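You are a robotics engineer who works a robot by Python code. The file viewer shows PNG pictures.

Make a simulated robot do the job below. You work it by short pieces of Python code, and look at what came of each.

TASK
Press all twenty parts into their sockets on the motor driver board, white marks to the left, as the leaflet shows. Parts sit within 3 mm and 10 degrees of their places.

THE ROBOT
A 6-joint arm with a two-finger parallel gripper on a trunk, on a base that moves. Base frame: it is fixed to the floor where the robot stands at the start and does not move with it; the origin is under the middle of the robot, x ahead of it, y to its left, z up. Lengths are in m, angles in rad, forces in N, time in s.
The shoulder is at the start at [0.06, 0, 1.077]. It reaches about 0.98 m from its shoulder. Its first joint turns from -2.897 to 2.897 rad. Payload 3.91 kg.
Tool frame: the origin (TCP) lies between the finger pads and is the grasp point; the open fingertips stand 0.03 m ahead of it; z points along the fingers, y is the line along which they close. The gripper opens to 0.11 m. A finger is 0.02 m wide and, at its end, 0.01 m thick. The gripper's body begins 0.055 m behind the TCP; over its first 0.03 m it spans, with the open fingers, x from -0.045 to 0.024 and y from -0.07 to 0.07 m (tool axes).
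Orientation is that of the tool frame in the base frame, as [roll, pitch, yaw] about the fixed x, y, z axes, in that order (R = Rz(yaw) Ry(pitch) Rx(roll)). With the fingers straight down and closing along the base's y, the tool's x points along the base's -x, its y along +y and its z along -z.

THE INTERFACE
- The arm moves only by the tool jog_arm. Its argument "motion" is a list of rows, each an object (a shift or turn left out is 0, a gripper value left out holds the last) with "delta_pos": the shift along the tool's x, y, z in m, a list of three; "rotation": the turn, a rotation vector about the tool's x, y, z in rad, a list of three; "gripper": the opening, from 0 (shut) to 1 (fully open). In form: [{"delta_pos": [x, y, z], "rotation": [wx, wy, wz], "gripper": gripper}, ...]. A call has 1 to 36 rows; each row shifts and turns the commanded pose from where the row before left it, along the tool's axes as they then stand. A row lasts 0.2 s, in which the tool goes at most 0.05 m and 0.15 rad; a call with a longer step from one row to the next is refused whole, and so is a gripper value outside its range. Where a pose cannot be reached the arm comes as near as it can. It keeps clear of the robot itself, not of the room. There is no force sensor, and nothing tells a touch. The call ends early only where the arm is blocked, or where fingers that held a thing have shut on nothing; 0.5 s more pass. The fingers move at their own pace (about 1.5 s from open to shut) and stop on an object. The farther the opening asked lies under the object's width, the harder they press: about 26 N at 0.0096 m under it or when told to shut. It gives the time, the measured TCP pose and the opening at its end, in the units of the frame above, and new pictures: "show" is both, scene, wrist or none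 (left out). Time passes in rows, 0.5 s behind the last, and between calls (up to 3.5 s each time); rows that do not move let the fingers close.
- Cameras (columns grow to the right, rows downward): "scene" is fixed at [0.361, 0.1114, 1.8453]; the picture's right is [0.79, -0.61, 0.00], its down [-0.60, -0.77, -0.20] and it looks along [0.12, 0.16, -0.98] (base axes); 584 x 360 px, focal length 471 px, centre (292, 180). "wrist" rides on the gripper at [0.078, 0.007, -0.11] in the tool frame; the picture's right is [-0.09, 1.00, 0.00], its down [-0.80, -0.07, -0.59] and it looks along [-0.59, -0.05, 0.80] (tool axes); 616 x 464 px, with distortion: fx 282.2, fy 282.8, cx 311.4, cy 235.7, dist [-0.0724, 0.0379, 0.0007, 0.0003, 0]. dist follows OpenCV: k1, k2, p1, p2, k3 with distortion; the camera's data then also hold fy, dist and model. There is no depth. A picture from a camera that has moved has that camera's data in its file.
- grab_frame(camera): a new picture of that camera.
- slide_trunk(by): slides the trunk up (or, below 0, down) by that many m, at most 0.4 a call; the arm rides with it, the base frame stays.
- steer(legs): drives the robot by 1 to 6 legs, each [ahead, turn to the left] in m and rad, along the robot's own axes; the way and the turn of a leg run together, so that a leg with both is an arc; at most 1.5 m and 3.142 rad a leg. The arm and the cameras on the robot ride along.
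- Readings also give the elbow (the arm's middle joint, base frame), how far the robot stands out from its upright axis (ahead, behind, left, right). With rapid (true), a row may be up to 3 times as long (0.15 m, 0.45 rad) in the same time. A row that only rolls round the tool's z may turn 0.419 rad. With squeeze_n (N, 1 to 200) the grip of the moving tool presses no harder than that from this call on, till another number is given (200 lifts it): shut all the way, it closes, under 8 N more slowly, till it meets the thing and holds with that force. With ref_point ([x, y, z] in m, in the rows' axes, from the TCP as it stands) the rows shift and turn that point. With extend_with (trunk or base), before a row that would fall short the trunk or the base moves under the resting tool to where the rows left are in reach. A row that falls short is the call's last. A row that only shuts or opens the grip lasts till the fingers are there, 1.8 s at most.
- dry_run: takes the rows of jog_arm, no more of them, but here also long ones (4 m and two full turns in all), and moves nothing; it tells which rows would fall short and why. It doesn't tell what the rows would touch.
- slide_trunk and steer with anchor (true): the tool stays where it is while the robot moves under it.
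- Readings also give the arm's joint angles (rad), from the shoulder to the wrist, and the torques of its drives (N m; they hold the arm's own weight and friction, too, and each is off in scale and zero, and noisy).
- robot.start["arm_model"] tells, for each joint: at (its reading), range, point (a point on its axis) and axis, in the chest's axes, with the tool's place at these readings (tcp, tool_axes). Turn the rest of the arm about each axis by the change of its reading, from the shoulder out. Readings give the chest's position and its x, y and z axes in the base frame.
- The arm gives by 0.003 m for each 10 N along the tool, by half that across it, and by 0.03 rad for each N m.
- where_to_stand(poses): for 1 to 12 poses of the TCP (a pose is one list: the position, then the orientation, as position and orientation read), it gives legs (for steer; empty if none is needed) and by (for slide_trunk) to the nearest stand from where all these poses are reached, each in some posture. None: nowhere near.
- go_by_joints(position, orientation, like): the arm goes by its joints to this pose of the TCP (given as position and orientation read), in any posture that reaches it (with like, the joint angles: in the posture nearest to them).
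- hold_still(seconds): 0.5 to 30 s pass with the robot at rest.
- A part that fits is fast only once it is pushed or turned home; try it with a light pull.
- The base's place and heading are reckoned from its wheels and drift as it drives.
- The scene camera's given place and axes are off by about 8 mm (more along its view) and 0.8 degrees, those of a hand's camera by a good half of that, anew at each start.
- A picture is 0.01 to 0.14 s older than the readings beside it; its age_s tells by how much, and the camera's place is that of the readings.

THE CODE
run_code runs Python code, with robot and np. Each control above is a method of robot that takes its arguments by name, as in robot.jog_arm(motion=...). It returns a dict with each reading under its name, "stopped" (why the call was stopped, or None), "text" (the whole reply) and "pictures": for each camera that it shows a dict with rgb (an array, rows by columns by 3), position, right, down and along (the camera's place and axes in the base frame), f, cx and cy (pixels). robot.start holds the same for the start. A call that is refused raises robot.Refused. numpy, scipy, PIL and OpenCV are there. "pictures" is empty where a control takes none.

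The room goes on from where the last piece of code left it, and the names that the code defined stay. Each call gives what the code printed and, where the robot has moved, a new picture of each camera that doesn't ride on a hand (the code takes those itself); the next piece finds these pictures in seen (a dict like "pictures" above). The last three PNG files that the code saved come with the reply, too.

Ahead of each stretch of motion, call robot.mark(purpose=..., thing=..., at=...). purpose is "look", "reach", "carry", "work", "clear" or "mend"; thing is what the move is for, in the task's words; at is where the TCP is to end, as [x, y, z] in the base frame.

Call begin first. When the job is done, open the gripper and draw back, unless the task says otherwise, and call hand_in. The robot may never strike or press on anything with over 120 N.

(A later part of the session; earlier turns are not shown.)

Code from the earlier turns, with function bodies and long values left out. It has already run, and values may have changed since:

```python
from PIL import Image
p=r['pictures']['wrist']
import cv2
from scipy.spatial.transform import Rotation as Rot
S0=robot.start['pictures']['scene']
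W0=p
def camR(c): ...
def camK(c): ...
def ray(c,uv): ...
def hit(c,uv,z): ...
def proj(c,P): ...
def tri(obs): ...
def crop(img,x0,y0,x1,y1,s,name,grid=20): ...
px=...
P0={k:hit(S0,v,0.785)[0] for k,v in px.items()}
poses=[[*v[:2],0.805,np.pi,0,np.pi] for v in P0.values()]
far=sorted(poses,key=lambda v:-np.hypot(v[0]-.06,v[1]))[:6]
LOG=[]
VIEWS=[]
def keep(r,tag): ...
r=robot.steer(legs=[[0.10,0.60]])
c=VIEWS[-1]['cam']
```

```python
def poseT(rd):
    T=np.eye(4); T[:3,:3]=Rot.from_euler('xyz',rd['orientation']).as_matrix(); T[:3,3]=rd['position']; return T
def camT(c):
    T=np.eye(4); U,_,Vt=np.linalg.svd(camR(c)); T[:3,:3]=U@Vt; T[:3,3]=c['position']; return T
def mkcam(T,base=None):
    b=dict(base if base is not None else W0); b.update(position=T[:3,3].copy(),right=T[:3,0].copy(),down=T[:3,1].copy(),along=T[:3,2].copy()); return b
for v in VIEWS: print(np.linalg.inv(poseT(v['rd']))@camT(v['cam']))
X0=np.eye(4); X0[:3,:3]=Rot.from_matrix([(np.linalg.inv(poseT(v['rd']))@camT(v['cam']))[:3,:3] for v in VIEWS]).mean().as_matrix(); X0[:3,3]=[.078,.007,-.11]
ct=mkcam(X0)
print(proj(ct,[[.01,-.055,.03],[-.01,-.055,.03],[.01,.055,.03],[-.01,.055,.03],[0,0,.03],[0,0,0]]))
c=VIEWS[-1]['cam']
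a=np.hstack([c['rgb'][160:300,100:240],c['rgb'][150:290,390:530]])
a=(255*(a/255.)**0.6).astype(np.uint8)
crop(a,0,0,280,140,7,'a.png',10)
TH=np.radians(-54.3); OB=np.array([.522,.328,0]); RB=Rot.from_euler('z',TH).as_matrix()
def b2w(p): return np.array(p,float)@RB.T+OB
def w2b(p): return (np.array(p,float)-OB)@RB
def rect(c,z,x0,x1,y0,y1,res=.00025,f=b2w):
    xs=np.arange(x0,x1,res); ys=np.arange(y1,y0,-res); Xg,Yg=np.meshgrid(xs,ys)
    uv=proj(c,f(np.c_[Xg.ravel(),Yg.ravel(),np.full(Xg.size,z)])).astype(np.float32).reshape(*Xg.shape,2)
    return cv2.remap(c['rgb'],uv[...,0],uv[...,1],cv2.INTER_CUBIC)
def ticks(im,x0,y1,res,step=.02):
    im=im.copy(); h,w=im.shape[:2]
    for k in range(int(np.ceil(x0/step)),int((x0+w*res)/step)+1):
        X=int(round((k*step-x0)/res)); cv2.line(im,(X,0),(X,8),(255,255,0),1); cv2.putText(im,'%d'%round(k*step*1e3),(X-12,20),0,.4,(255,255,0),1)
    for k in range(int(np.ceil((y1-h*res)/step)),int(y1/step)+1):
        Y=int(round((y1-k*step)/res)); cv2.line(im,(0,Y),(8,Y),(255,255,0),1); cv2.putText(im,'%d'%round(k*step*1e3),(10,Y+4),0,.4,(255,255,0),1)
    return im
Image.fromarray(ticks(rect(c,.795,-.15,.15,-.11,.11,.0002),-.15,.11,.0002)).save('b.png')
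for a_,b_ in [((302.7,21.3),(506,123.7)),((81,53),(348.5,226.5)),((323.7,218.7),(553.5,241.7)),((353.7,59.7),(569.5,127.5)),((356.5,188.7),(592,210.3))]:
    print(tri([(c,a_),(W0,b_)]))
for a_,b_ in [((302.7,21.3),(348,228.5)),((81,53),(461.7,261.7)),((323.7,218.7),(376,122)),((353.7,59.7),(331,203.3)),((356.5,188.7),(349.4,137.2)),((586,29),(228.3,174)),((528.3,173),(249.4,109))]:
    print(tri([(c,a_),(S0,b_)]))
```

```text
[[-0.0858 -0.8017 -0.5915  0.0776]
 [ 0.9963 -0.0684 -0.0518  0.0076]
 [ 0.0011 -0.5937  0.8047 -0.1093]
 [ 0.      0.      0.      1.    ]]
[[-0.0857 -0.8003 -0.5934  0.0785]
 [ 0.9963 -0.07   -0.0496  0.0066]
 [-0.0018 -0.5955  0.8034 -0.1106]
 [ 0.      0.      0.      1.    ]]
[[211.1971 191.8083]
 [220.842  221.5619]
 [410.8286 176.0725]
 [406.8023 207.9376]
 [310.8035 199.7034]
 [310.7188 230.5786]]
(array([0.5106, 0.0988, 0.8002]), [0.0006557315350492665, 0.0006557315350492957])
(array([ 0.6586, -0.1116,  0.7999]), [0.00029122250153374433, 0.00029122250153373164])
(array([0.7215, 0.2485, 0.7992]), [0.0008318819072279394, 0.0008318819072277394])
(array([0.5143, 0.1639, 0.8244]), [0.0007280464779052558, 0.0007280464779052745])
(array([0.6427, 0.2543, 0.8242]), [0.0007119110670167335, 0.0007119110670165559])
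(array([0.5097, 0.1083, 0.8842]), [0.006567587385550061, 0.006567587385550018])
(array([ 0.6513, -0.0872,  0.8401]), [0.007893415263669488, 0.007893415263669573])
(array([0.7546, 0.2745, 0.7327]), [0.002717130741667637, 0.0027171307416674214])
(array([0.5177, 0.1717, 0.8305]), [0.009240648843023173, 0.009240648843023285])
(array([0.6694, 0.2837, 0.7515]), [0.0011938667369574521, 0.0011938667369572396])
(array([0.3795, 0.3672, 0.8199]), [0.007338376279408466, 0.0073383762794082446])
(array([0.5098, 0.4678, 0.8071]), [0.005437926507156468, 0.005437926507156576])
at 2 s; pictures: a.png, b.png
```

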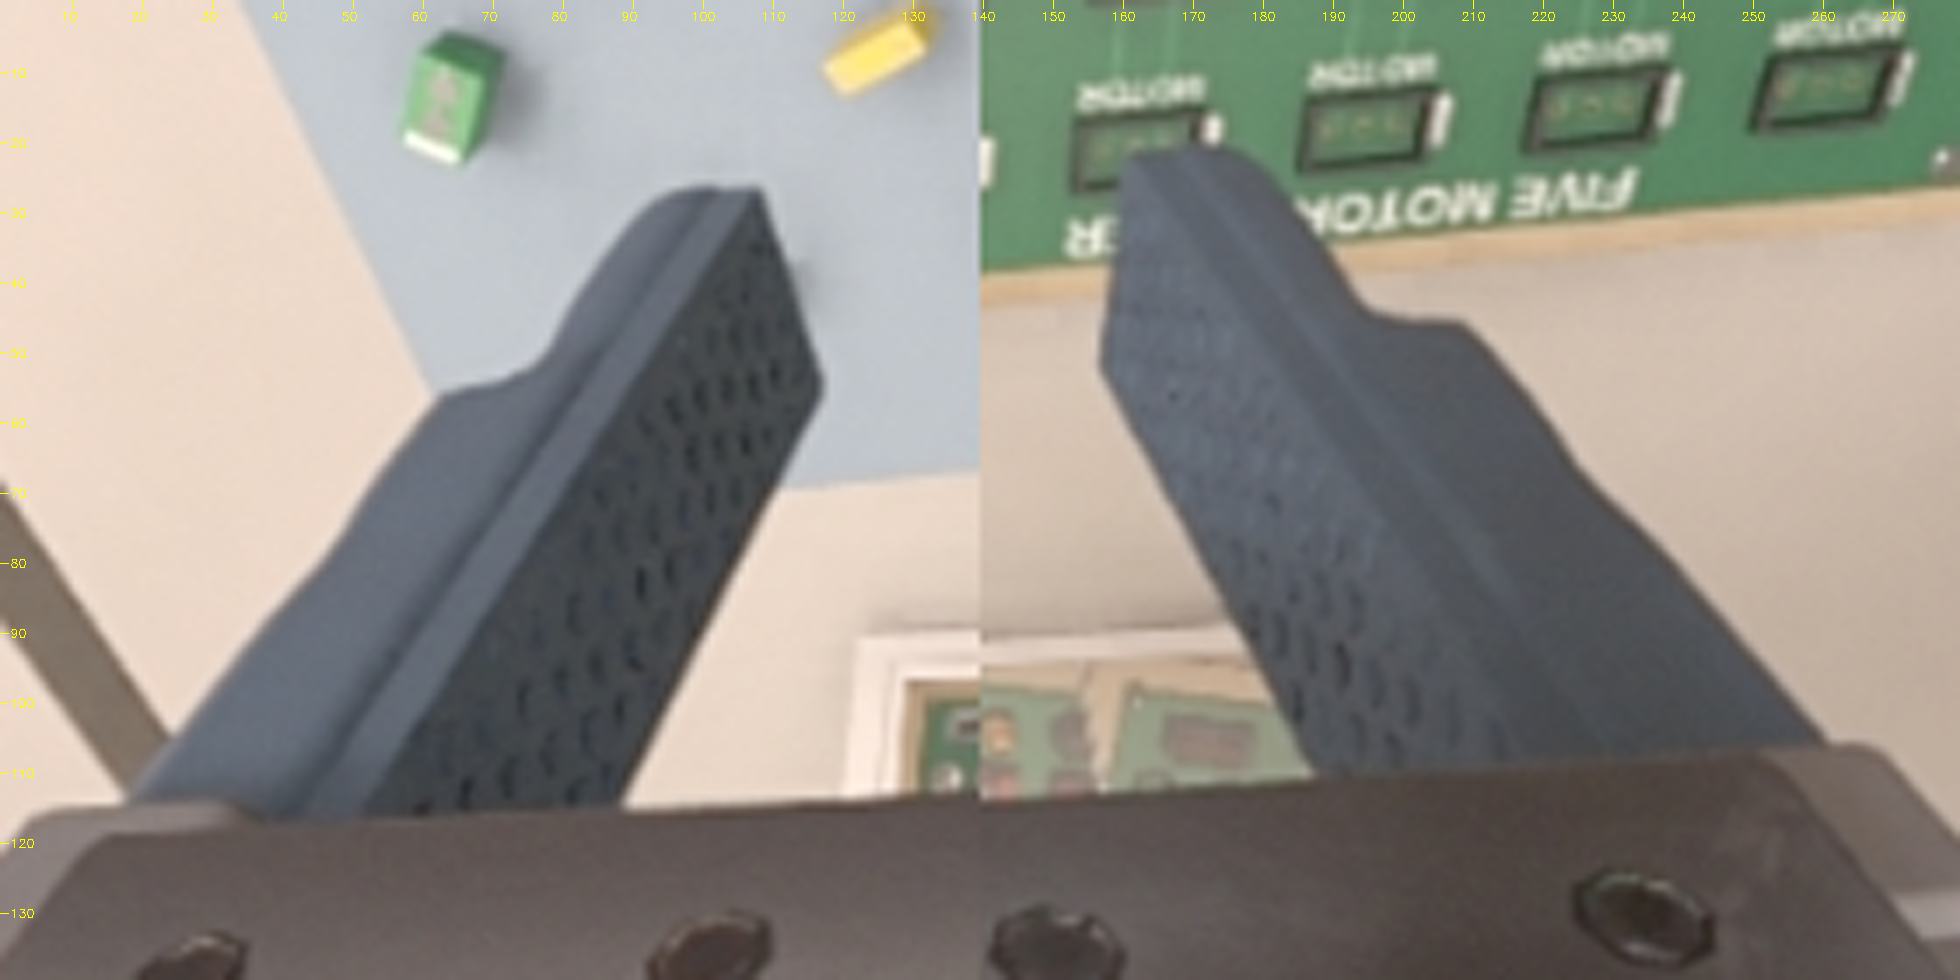

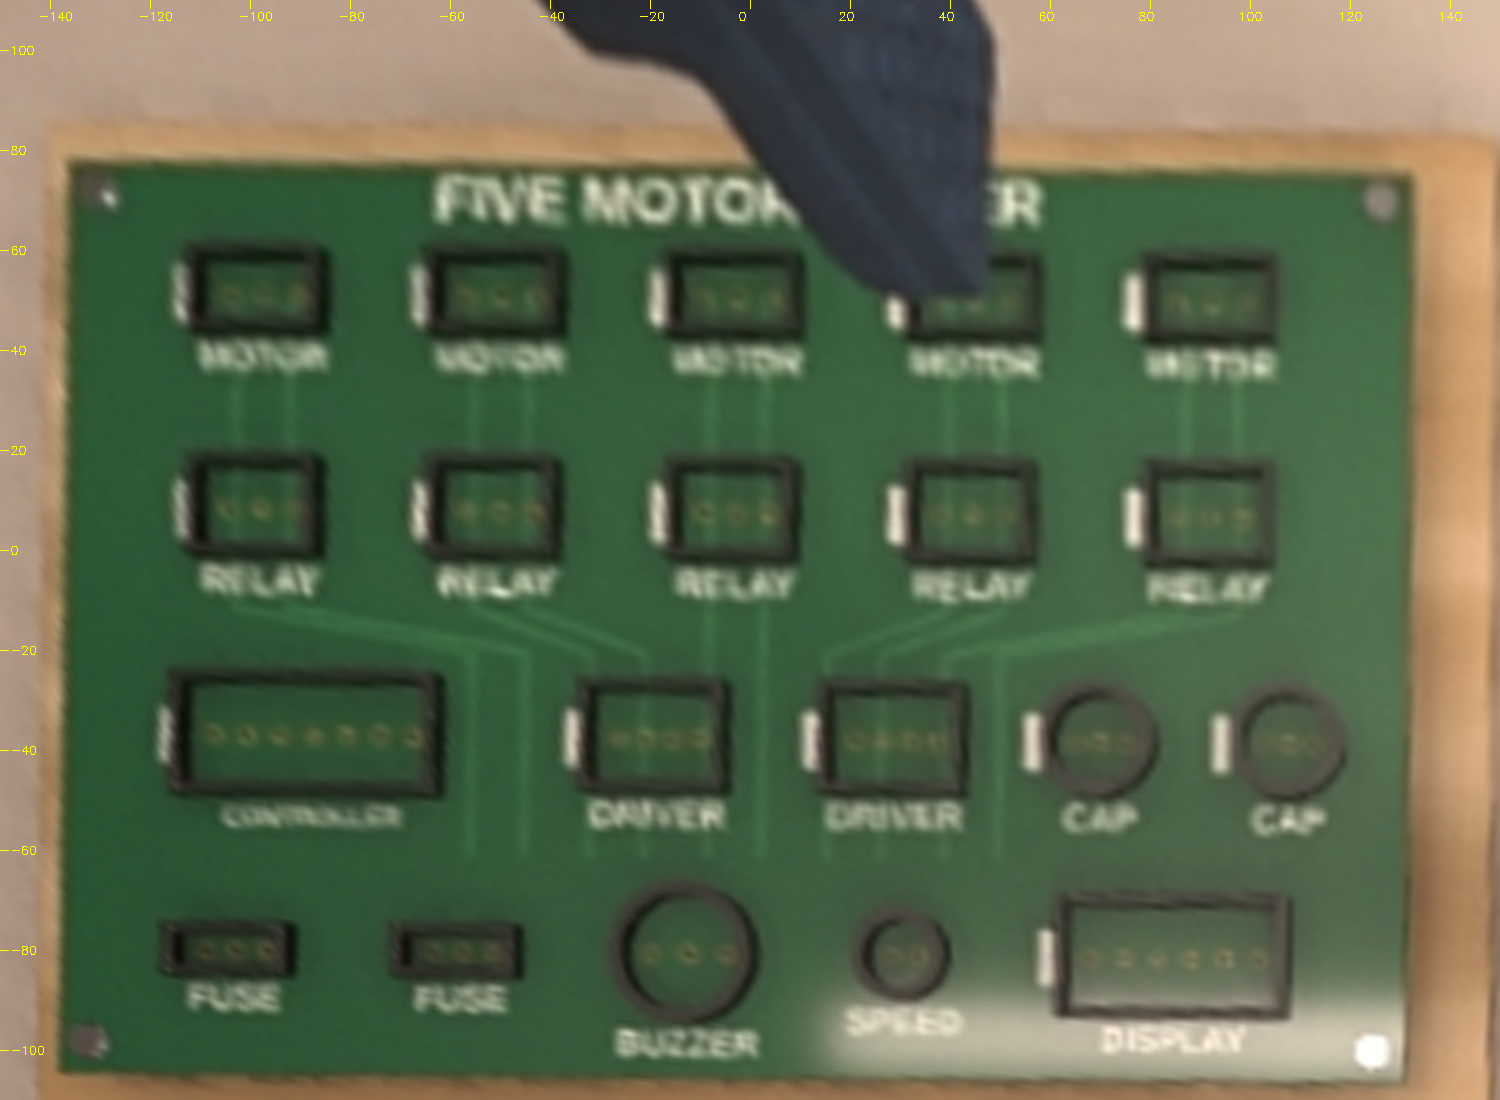

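```python
from scipy.optimize import least_squares
from scipy.ndimage import map_coordinates, gaussian_filter1d
AM=robot.start['arm_model']
def se3(v):
    T=np.eye(4); T[:3,:3]=Rot.from_rotvec(v[3:6]).as_matrix(); T[:3,3]=v[:3]; return T
def vec(T): return np.r_[T[:3,3],Rot.from_matrix(T[:3,:3]).as_rotvec()]
inv=np.linalg.inv
CH=se3([.1065,.016,1.0764,0,0,.5911])
def fk(q):
    T=np.eye(4)
    for i in range(7):
        a=np.array(AM['axis'][i],float)
        if not a.any(): continue
        a/=np.linalg.norm(a); p_=np.array(AM['point'][i]); R=Rot.from_rotvec(a*(q[i]-AM['at'][i])).as_matrix()
        M=np.eye(4); M[:3,:3]=R; M[:3,3]=p_-R@p_; T=T@M
    E=np.eye(4); E[:3,:3]=np.array(AM['tool_axes']).T; E[:3,3]=AM['tcp']; return CH@T@E
def down(p,yaw):
    T=np.eye(4); T[:3,:3]=Rot.from_euler('xyz',[np.pi,0,yaw]).as_matrix(); T[:3,3]=p; return T
print(fk(LOG[-1][1]['joint angles']))
FP=np.array([[.01,-.055,.03],[-.01,-.055,.03],[.01,.055,.03],[-.01,.055,.03]]); FU=np.array([(208.3,186.3),(217.4,215.7),(409.7,171.3),(406.5,202)])
def f_(v):
    X=X0@se3(v); return np.r_[(proj(mkcam(X),FP)-FU).ravel()/.5,v[:3]/.003,v[3:]/.006]
s_=least_squares(f_,np.zeros(6)); X=X0@se3(s_.x); print(s_.x,s_.fun); print(X)
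ST=dict(p=np.array([.5838,.1493,1.0672]),yaw=np.pi+.591,g=1.0)
VIEWS[-1]['cmd']=down(ST['p'],ST['yaw'])
c1=mkcam(VIEWS[-1]['cmd']@X,VIEWS[-1]['cam']); c0=mkcam(down([.4704,-.1559,1.0679],np.pi)@X,W0)
for a_,b_ in [((302.7,21.3),(506,123.7)),((81,53),(348.5,226.5)),((323.7,218.7),(553.5,241.7)),((353.7,59.7),(569.5,127.5)),((356.5,188.7),(592,210.3)),((163,131),(414.5,246)),((152,119),(406,243))]:
    print(tri([(c1,a_),(c0,b_)]))
crop(c1['rgb'],130,55,310,220,8,'a.png',10)
def plan(wps,yaw=None,g=None,vmax=.045,yawspan=(0,1),gspan=(0,.6),rad=.03,nmin=2):
    """smooth path through world way points; returns jog rows and the end state"""
    P=[ST['p']]+[np.array(w,float) for w in wps]; pts=[P[0]]
    for i in range(1,len(P)-1):
        a,b,c_=P[i-1],P[i],P[i+1]; la,lb=np.linalg.norm(b-a),np.linalg.norm(c_-b)
        A=b+(a-b)/la*min(rad,la*.5); B=b+(c_-b)/lb*min(rad,lb*.5)
        for t in np.linspace(0,1,12): pts.append((1-t)**2*A+2*t*(1-t)*b+t*t*B)
    pts.append(P[-1]); pts=np.array(pts); s=np.r_[0,np.cumsum(np.linalg.norm(np.diff(pts,axis=0),axis=1)+1e-9)]; L=s[-1]
    yaw=ST['yaw'] if yaw is None else yaw; g=ST['g'] if g is None else g
    def ease(t,a=.22):
        t=np.clip(t,0,1); v=1/(1-a); return np.where(t<a,v*t*t/(2*a),np.where(t>1-a,1-v*(1-t)**2/(2*a),v*(t-a/2)))
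    for n in range(nmin,80):
        t=np.linspace(0,1,n+1); ss=ease(t,.3)*L; yy=ST['yaw']+(yaw-ST['yaw'])*ease((t-yawspan[0])/(yawspan[1]-yawspan[0]),.12)
        if np.diff(ss).max()<=vmax and np.abs(np.diff(yy)).max()<=.147: break
    pp=np.stack([np.interp(ss,s,pts[:,k]) for k in range(3)],1); rows=[]
    for i in range(n):
        R=down(pp[i],yy[i])[:3,:3]; row=dict(delta_pos=(R.T@(pp[i+1]-pp[i])).tolist(),rotation=[0.,0.,float(-(yy[i+1]-yy[i]))])
        if g!=ST['g'] and t[i]>=gspan[0]: row['gripper']=float(g)
        rows.append(row)
    return rows,dict(p=pp[-1],yaw=yaw,g=g)
def report(r):
    T=poseT(r); F=fk(r['joint angles']); C=down(ST['p'],ST['yaw'])
    print('t',r['time'],'stop',r['stopped'],'open',r['opening'],'cmd',ST['p'],round(np.degrees(ST['yaw']),1))
    print('  read-cmd mm',((T[:3,3]-ST['p'])*1e3).round(1),'mrad',(Rot.from_matrix(T[:3,:3]@C[:3,:3].T).as_rotvec()*1e3).round(1),' fk-cmd',((F[:3,3]-ST['p'])*1e3).round(1),(Rot.from_matrix(F[:3,:3]@C[:3,:3].T).as_rotvec()*1e3).round(1))
    print('  q',r['joint angles'],'tau',r['joint torques'],'trunk',r['trunk travel left (down, up)'])
def run(rows,st,tag,**kw):
    r=robot.jog_arm(motion=rows,show='wrist',**kw); ST.update(st); keep(r,tag); VIEWS[-1]['cmd']=down(ST['p'],ST['yaw']); report(r); return r
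```

```text
[[-0.8304 -0.5572 -0.0022  0.5842]
 [-0.5572  0.8304 -0.0004  0.1478]
 [ 0.0021  0.0009 -1.      1.0673]
 [ 0.      0.      0.      1.    ]]
[ 0.0009  0.0022  0.0017 -0.0039  0.0017 -0.0027] [-0.4229 -0.8438  1.1107  1.1783  0.6124 -1.8723 -1.2595  1.8093  0.2945  0.7443  0.5774 -0.6525  0.2882 -0.4494]
[[-0.0826 -0.7989 -0.5957  0.0751]
 [ 0.9966 -0.0663 -0.0492  0.0076]
 [-0.0002 -0.5978  0.8017 -0.1099]
 [ 0.      0.      0.      1.    ]]
(array([0.514 , 0.1011, 0.7983]), [3.946857648446211e-05, 3.946857648422727e-05])
(array([ 0.6634, -0.1094,  0.7987]), [3.1207792927248635e-05, 3.1207792927157136e-05])
(array([0.7243, 0.2516, 0.7993]), [0.0001966233304474922, 0.0001966233304475498])
(array([0.5173, 0.1665, 0.8226]), [5.53180304354591e-05, 5.531803043542807e-05])
(array([0.6455, 0.2573, 0.8237]), [2.0073855417121563e-05, 2.0073855417334534e-05])
(array([ 0.6994, -0.0017,  0.8158]), [0.00016450388950767846, 0.00016450388950762883])
(array([ 0.6907, -0.017 ,  0.8168]), [0.0003887415956283867, 0.00038874159562826043])
at 2 s; pictures: a.png
```

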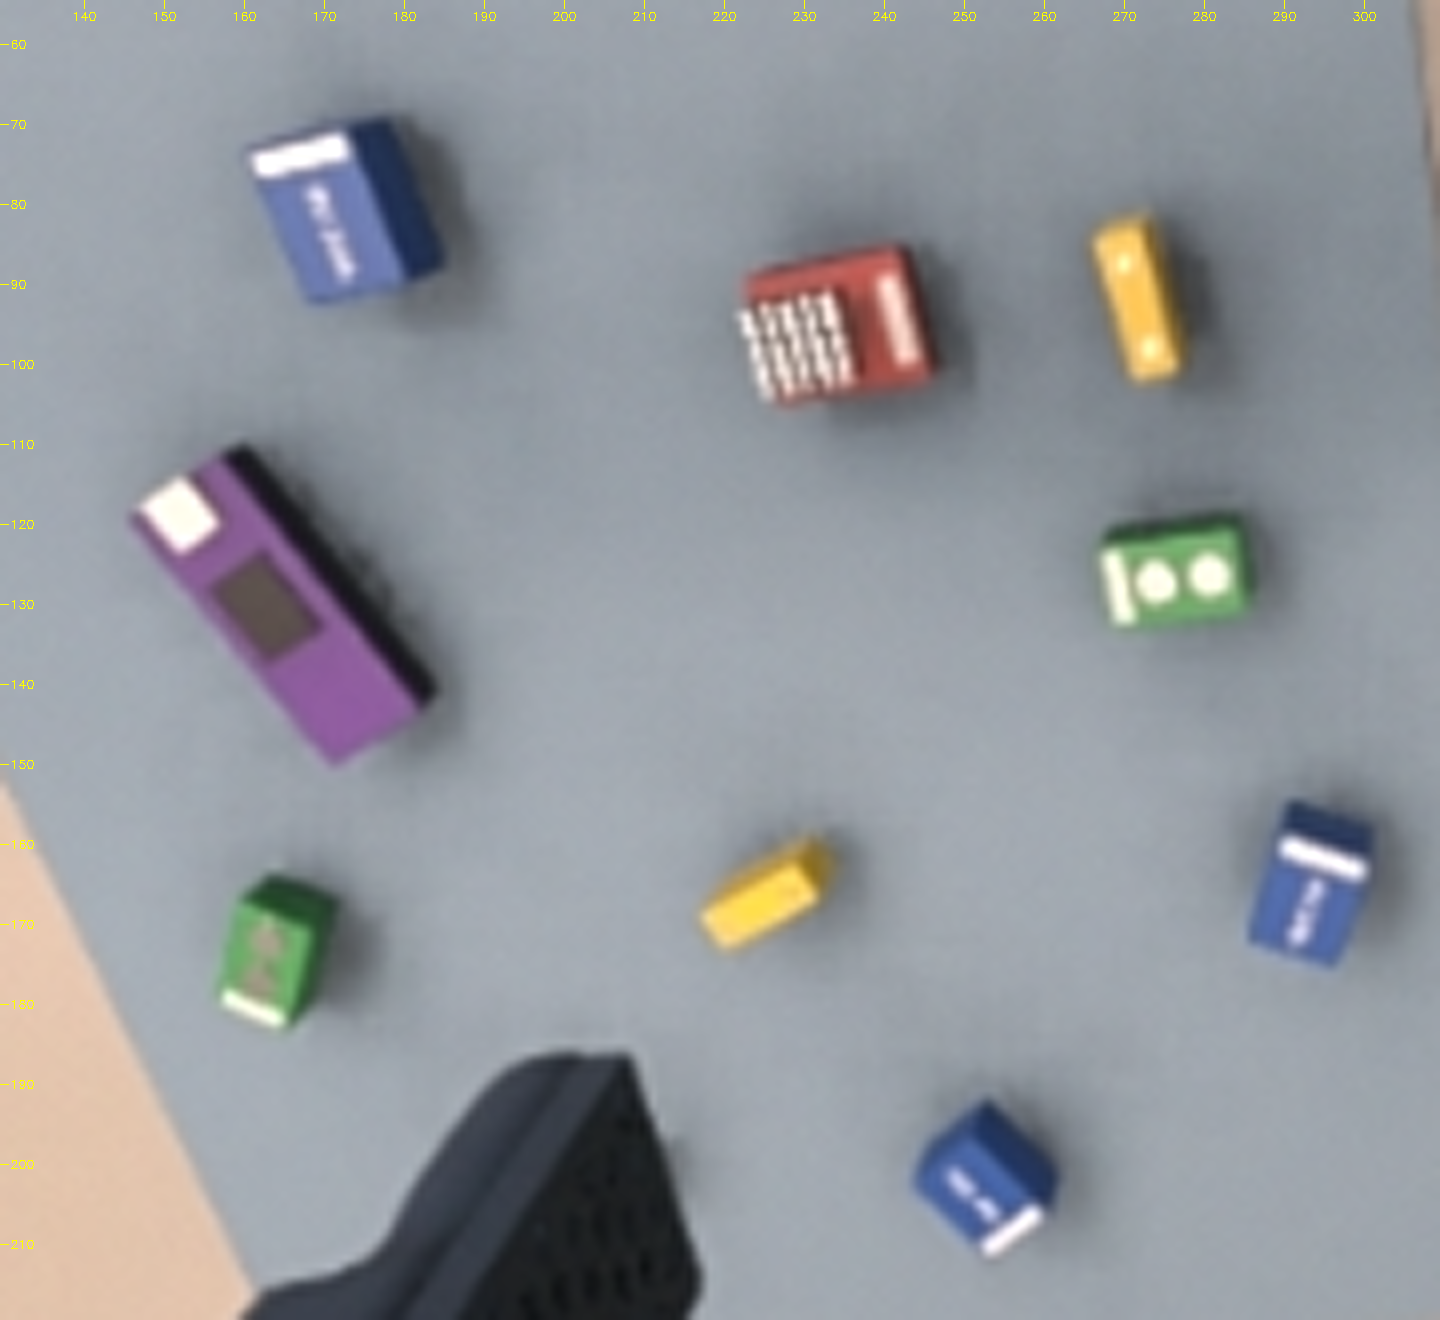

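```python
Q=hit(c1,[(145.3,119),(157.3,111),(182,143),(171.3,150.6)],.814); print(Q,np.linalg.norm(Q-np.roll(Q,1,0),axis=1))
ce=Q.mean(0); d=(Q[0]+Q[1]-Q[2]-Q[3]); yaw=np.arctan2(d[1],d[0])%(2*np.pi); print(ce,np.degrees(yaw))
rows,st=plan([[ce[0],ce[1],.93],[ce[0],ce[1],.88]],yaw=yaw,g=.036/.11,rad=.06)
dr=robot.dry_run(motion=rows); print(len(rows),dr['text'])
robot.mark(purpose='reach',thing='controller (purple part)',at=[ce[0],ce[1],.835])
r=run(rows,st,'ctrl hover')
crop(VIEWS[-1]['cam']['rgb'],0,0,616,300,3,'a.png',50)
crop(VIEWS[-1]['cam']['rgb'],240,100,380,240,8,'b.png',10)
```

```text
[[ 0.6957 -0.0254  0.814 ]
 [ 0.6788 -0.0139  0.814 ]
 [ 0.704   0.0237  0.814 ]
 [ 0.7211  0.0135  0.814 ]] [0.0464 0.0205 0.0452 0.0199]
[ 0.6999 -0.0005  0.814 ] 236.4795365865958
9 every row is in reach
t 4.7 stop None open 0.0356 cmd [ 0.6999 -0.0005  0.88  ] 236.5
  read-cmd mm [ 1.2 -1.2  1.9] mrad [-1.4  5.2 -0.2]  fk-cmd [ 0.6 -2.   1.6] [ 0.5  4.2 -3.7]
  q [0.686, 0.712, 0.0, 1.766, 0.0, 0.668, -1.077] tau [-0.02, -19.06, 1.39, -10.89, 0.04, 0.05, 0.12] trunk [-0.502, 0.108]
at 5 s; pictures: scene, a.png, b.png
```

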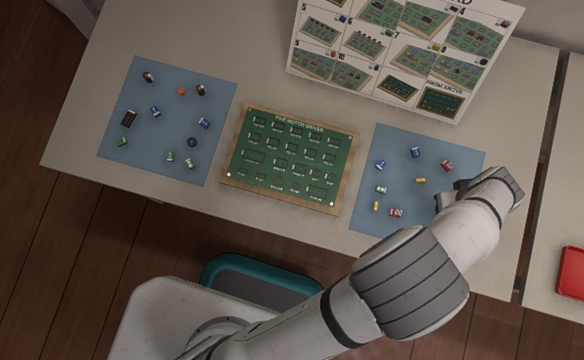

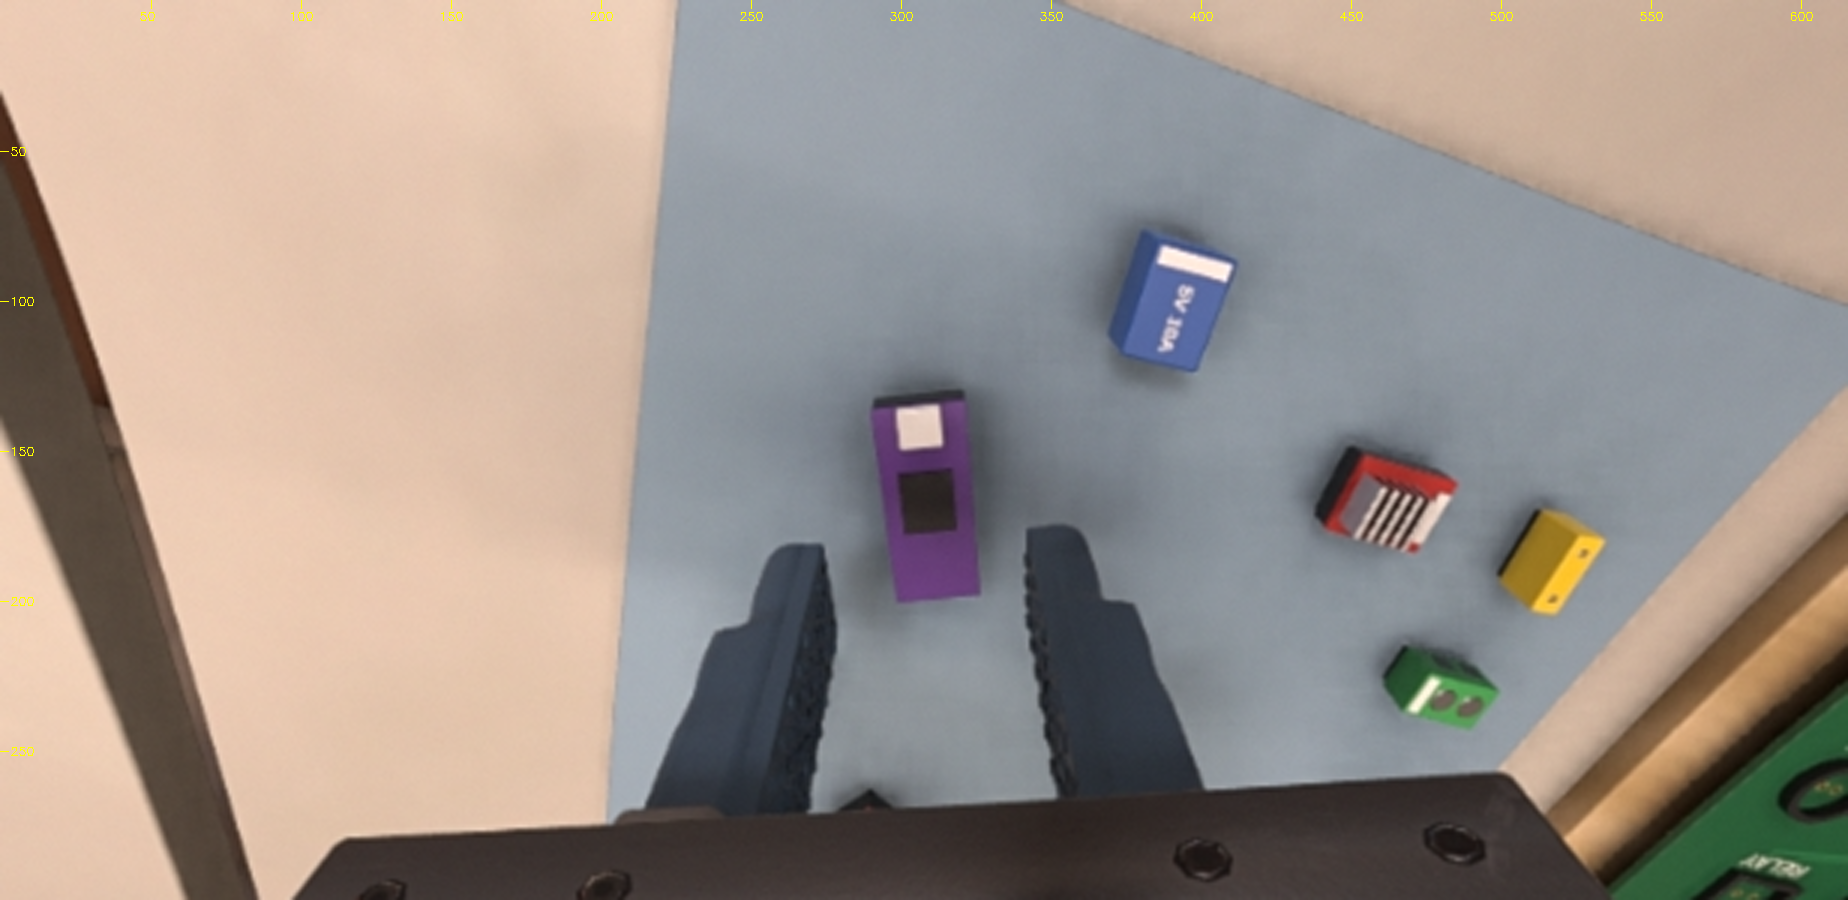

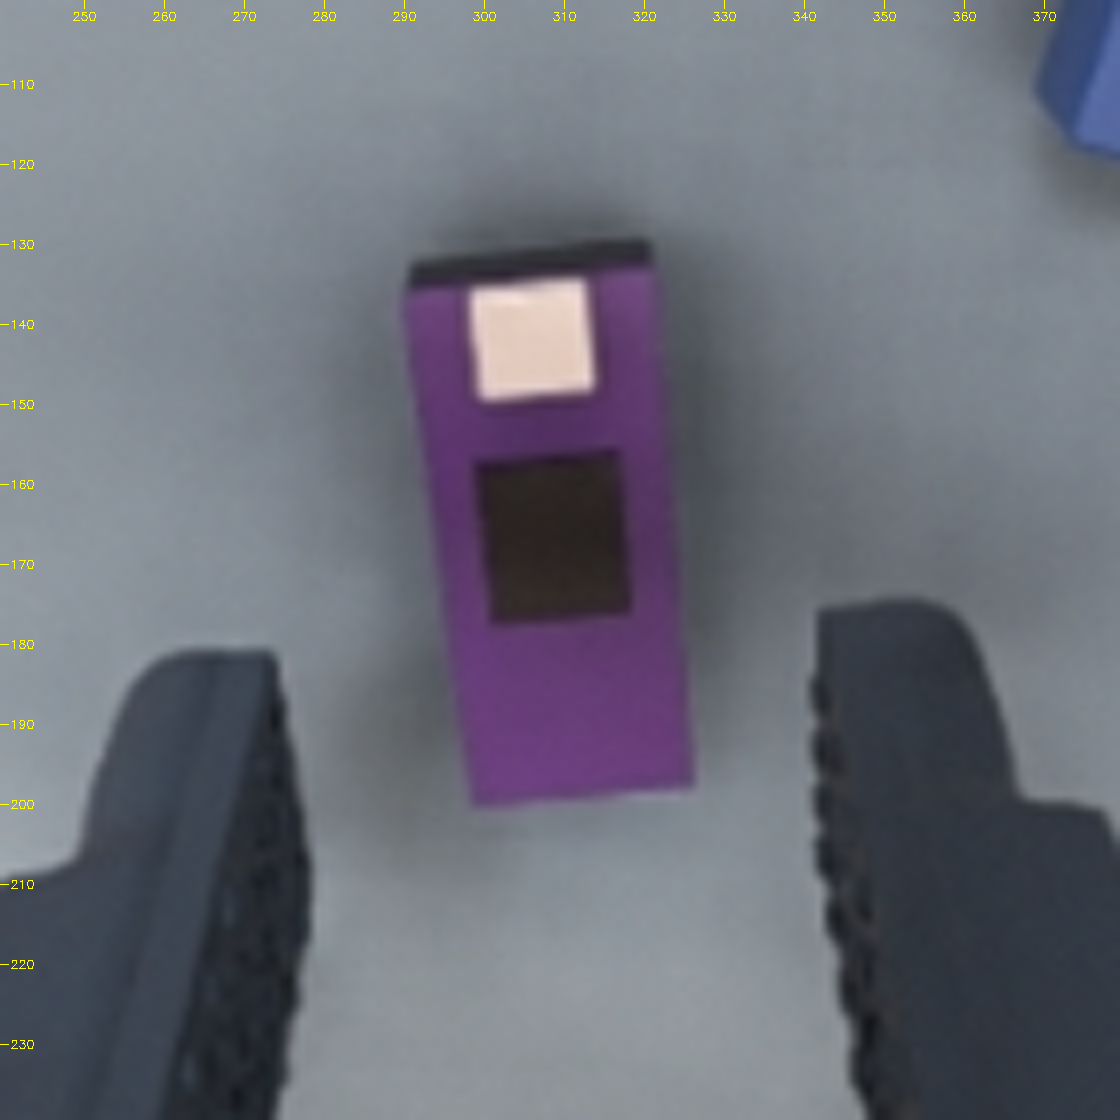

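```python
def gam(a,g=.7): return (255*(a/255.)**g).astype(np.uint8)
im=VIEWS[-1]['cam']['rgb']
crop(gam(im),430,140,545,250,12,'a.png',10)
crop(gam(im),360,70,420,130,14,'b.png',10)
crop(gam(im,.55),516,160,616,310,9,'c.png',10)
def meas(v):
    Ts=[poseT(v['rd']),camT(v['cam'])@inv(X0)]
    if v['tag']!='start': Ts.append(fk(v['rd']['joint angles']))
    T=np.eye(4); T[:3,3]=np.mean([t[:3,3] for t in Ts],0); T[:3,:3]=Rot.from_matrix([t[:3,:3] for t in Ts]).mean().as_matrix(); return T
def dT(A,B): return ((A[:3,3]-B[:3,3])*1e3).round(2),(Rot.from_matrix(A[:3,:3]@B[:3,:3].T).as_rotvec()*1e3).round(1)
for v in VIEWS[1:]: print(dT(camT(v['cam'])@inv(X0),v['cmd']),dT(poseT(v['rd']),v['cmd']),dT(fk(v['rd']['joint angles']),v['cmd']),v['rd']['chest position'],v['rd']['robot x, y, heading'])
g=robot.grab_frame(camera='wrist'); print(g.keys()); g=g['pictures']['wrist']; print(g['position'],VIEWS[-1]['cam']['position'],np.abs(g['rgb'].astype(int)-im).mean())
print(cv2.phaseCorrelate(im[20:170,220:520].mean(2),g['rgb'][20:170,220:520].mean(2)))
```

```text
(array([-0.31,  0.2 ,  0.6 ]), array([ 1.6,  0.8, -0.3])) (array([-0.1,  0.6, -0.1]), array([-0.2,  1.1, -0.4])) (array([ 0.4 , -1.52,  0.13]), array([-0.4,  2.2,  0. ])) [0.1069, 0.0163, 1.0764] [0.1057, 0.0154, 0.591]
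(array([ 0.79, -0.91,  2.69]), array([-0.9,  5.3, -4.2])) (array([ 1.2 , -1.17,  1.9 ]), array([-1.4,  5.2, -0.2])) (array([ 0.61, -1.97,  1.58]), array([ 0.5,  4.2, -3.7])) [0.1071, 0.0164, 1.0764] [0.1056, 0.0154, 0.591]
dict_keys(['stopped', 'text', 'taken', 'pictures'])
[ 0.6521 -0.0623  0.993 ] [ 0.6521 -0.0623  0.993 ] 11.889267521271831
((0.010622957473145789, 0.0036593513238898367), 0.9843244877098742)
at 5 s; pictures: a.png, b.png, c.png
```

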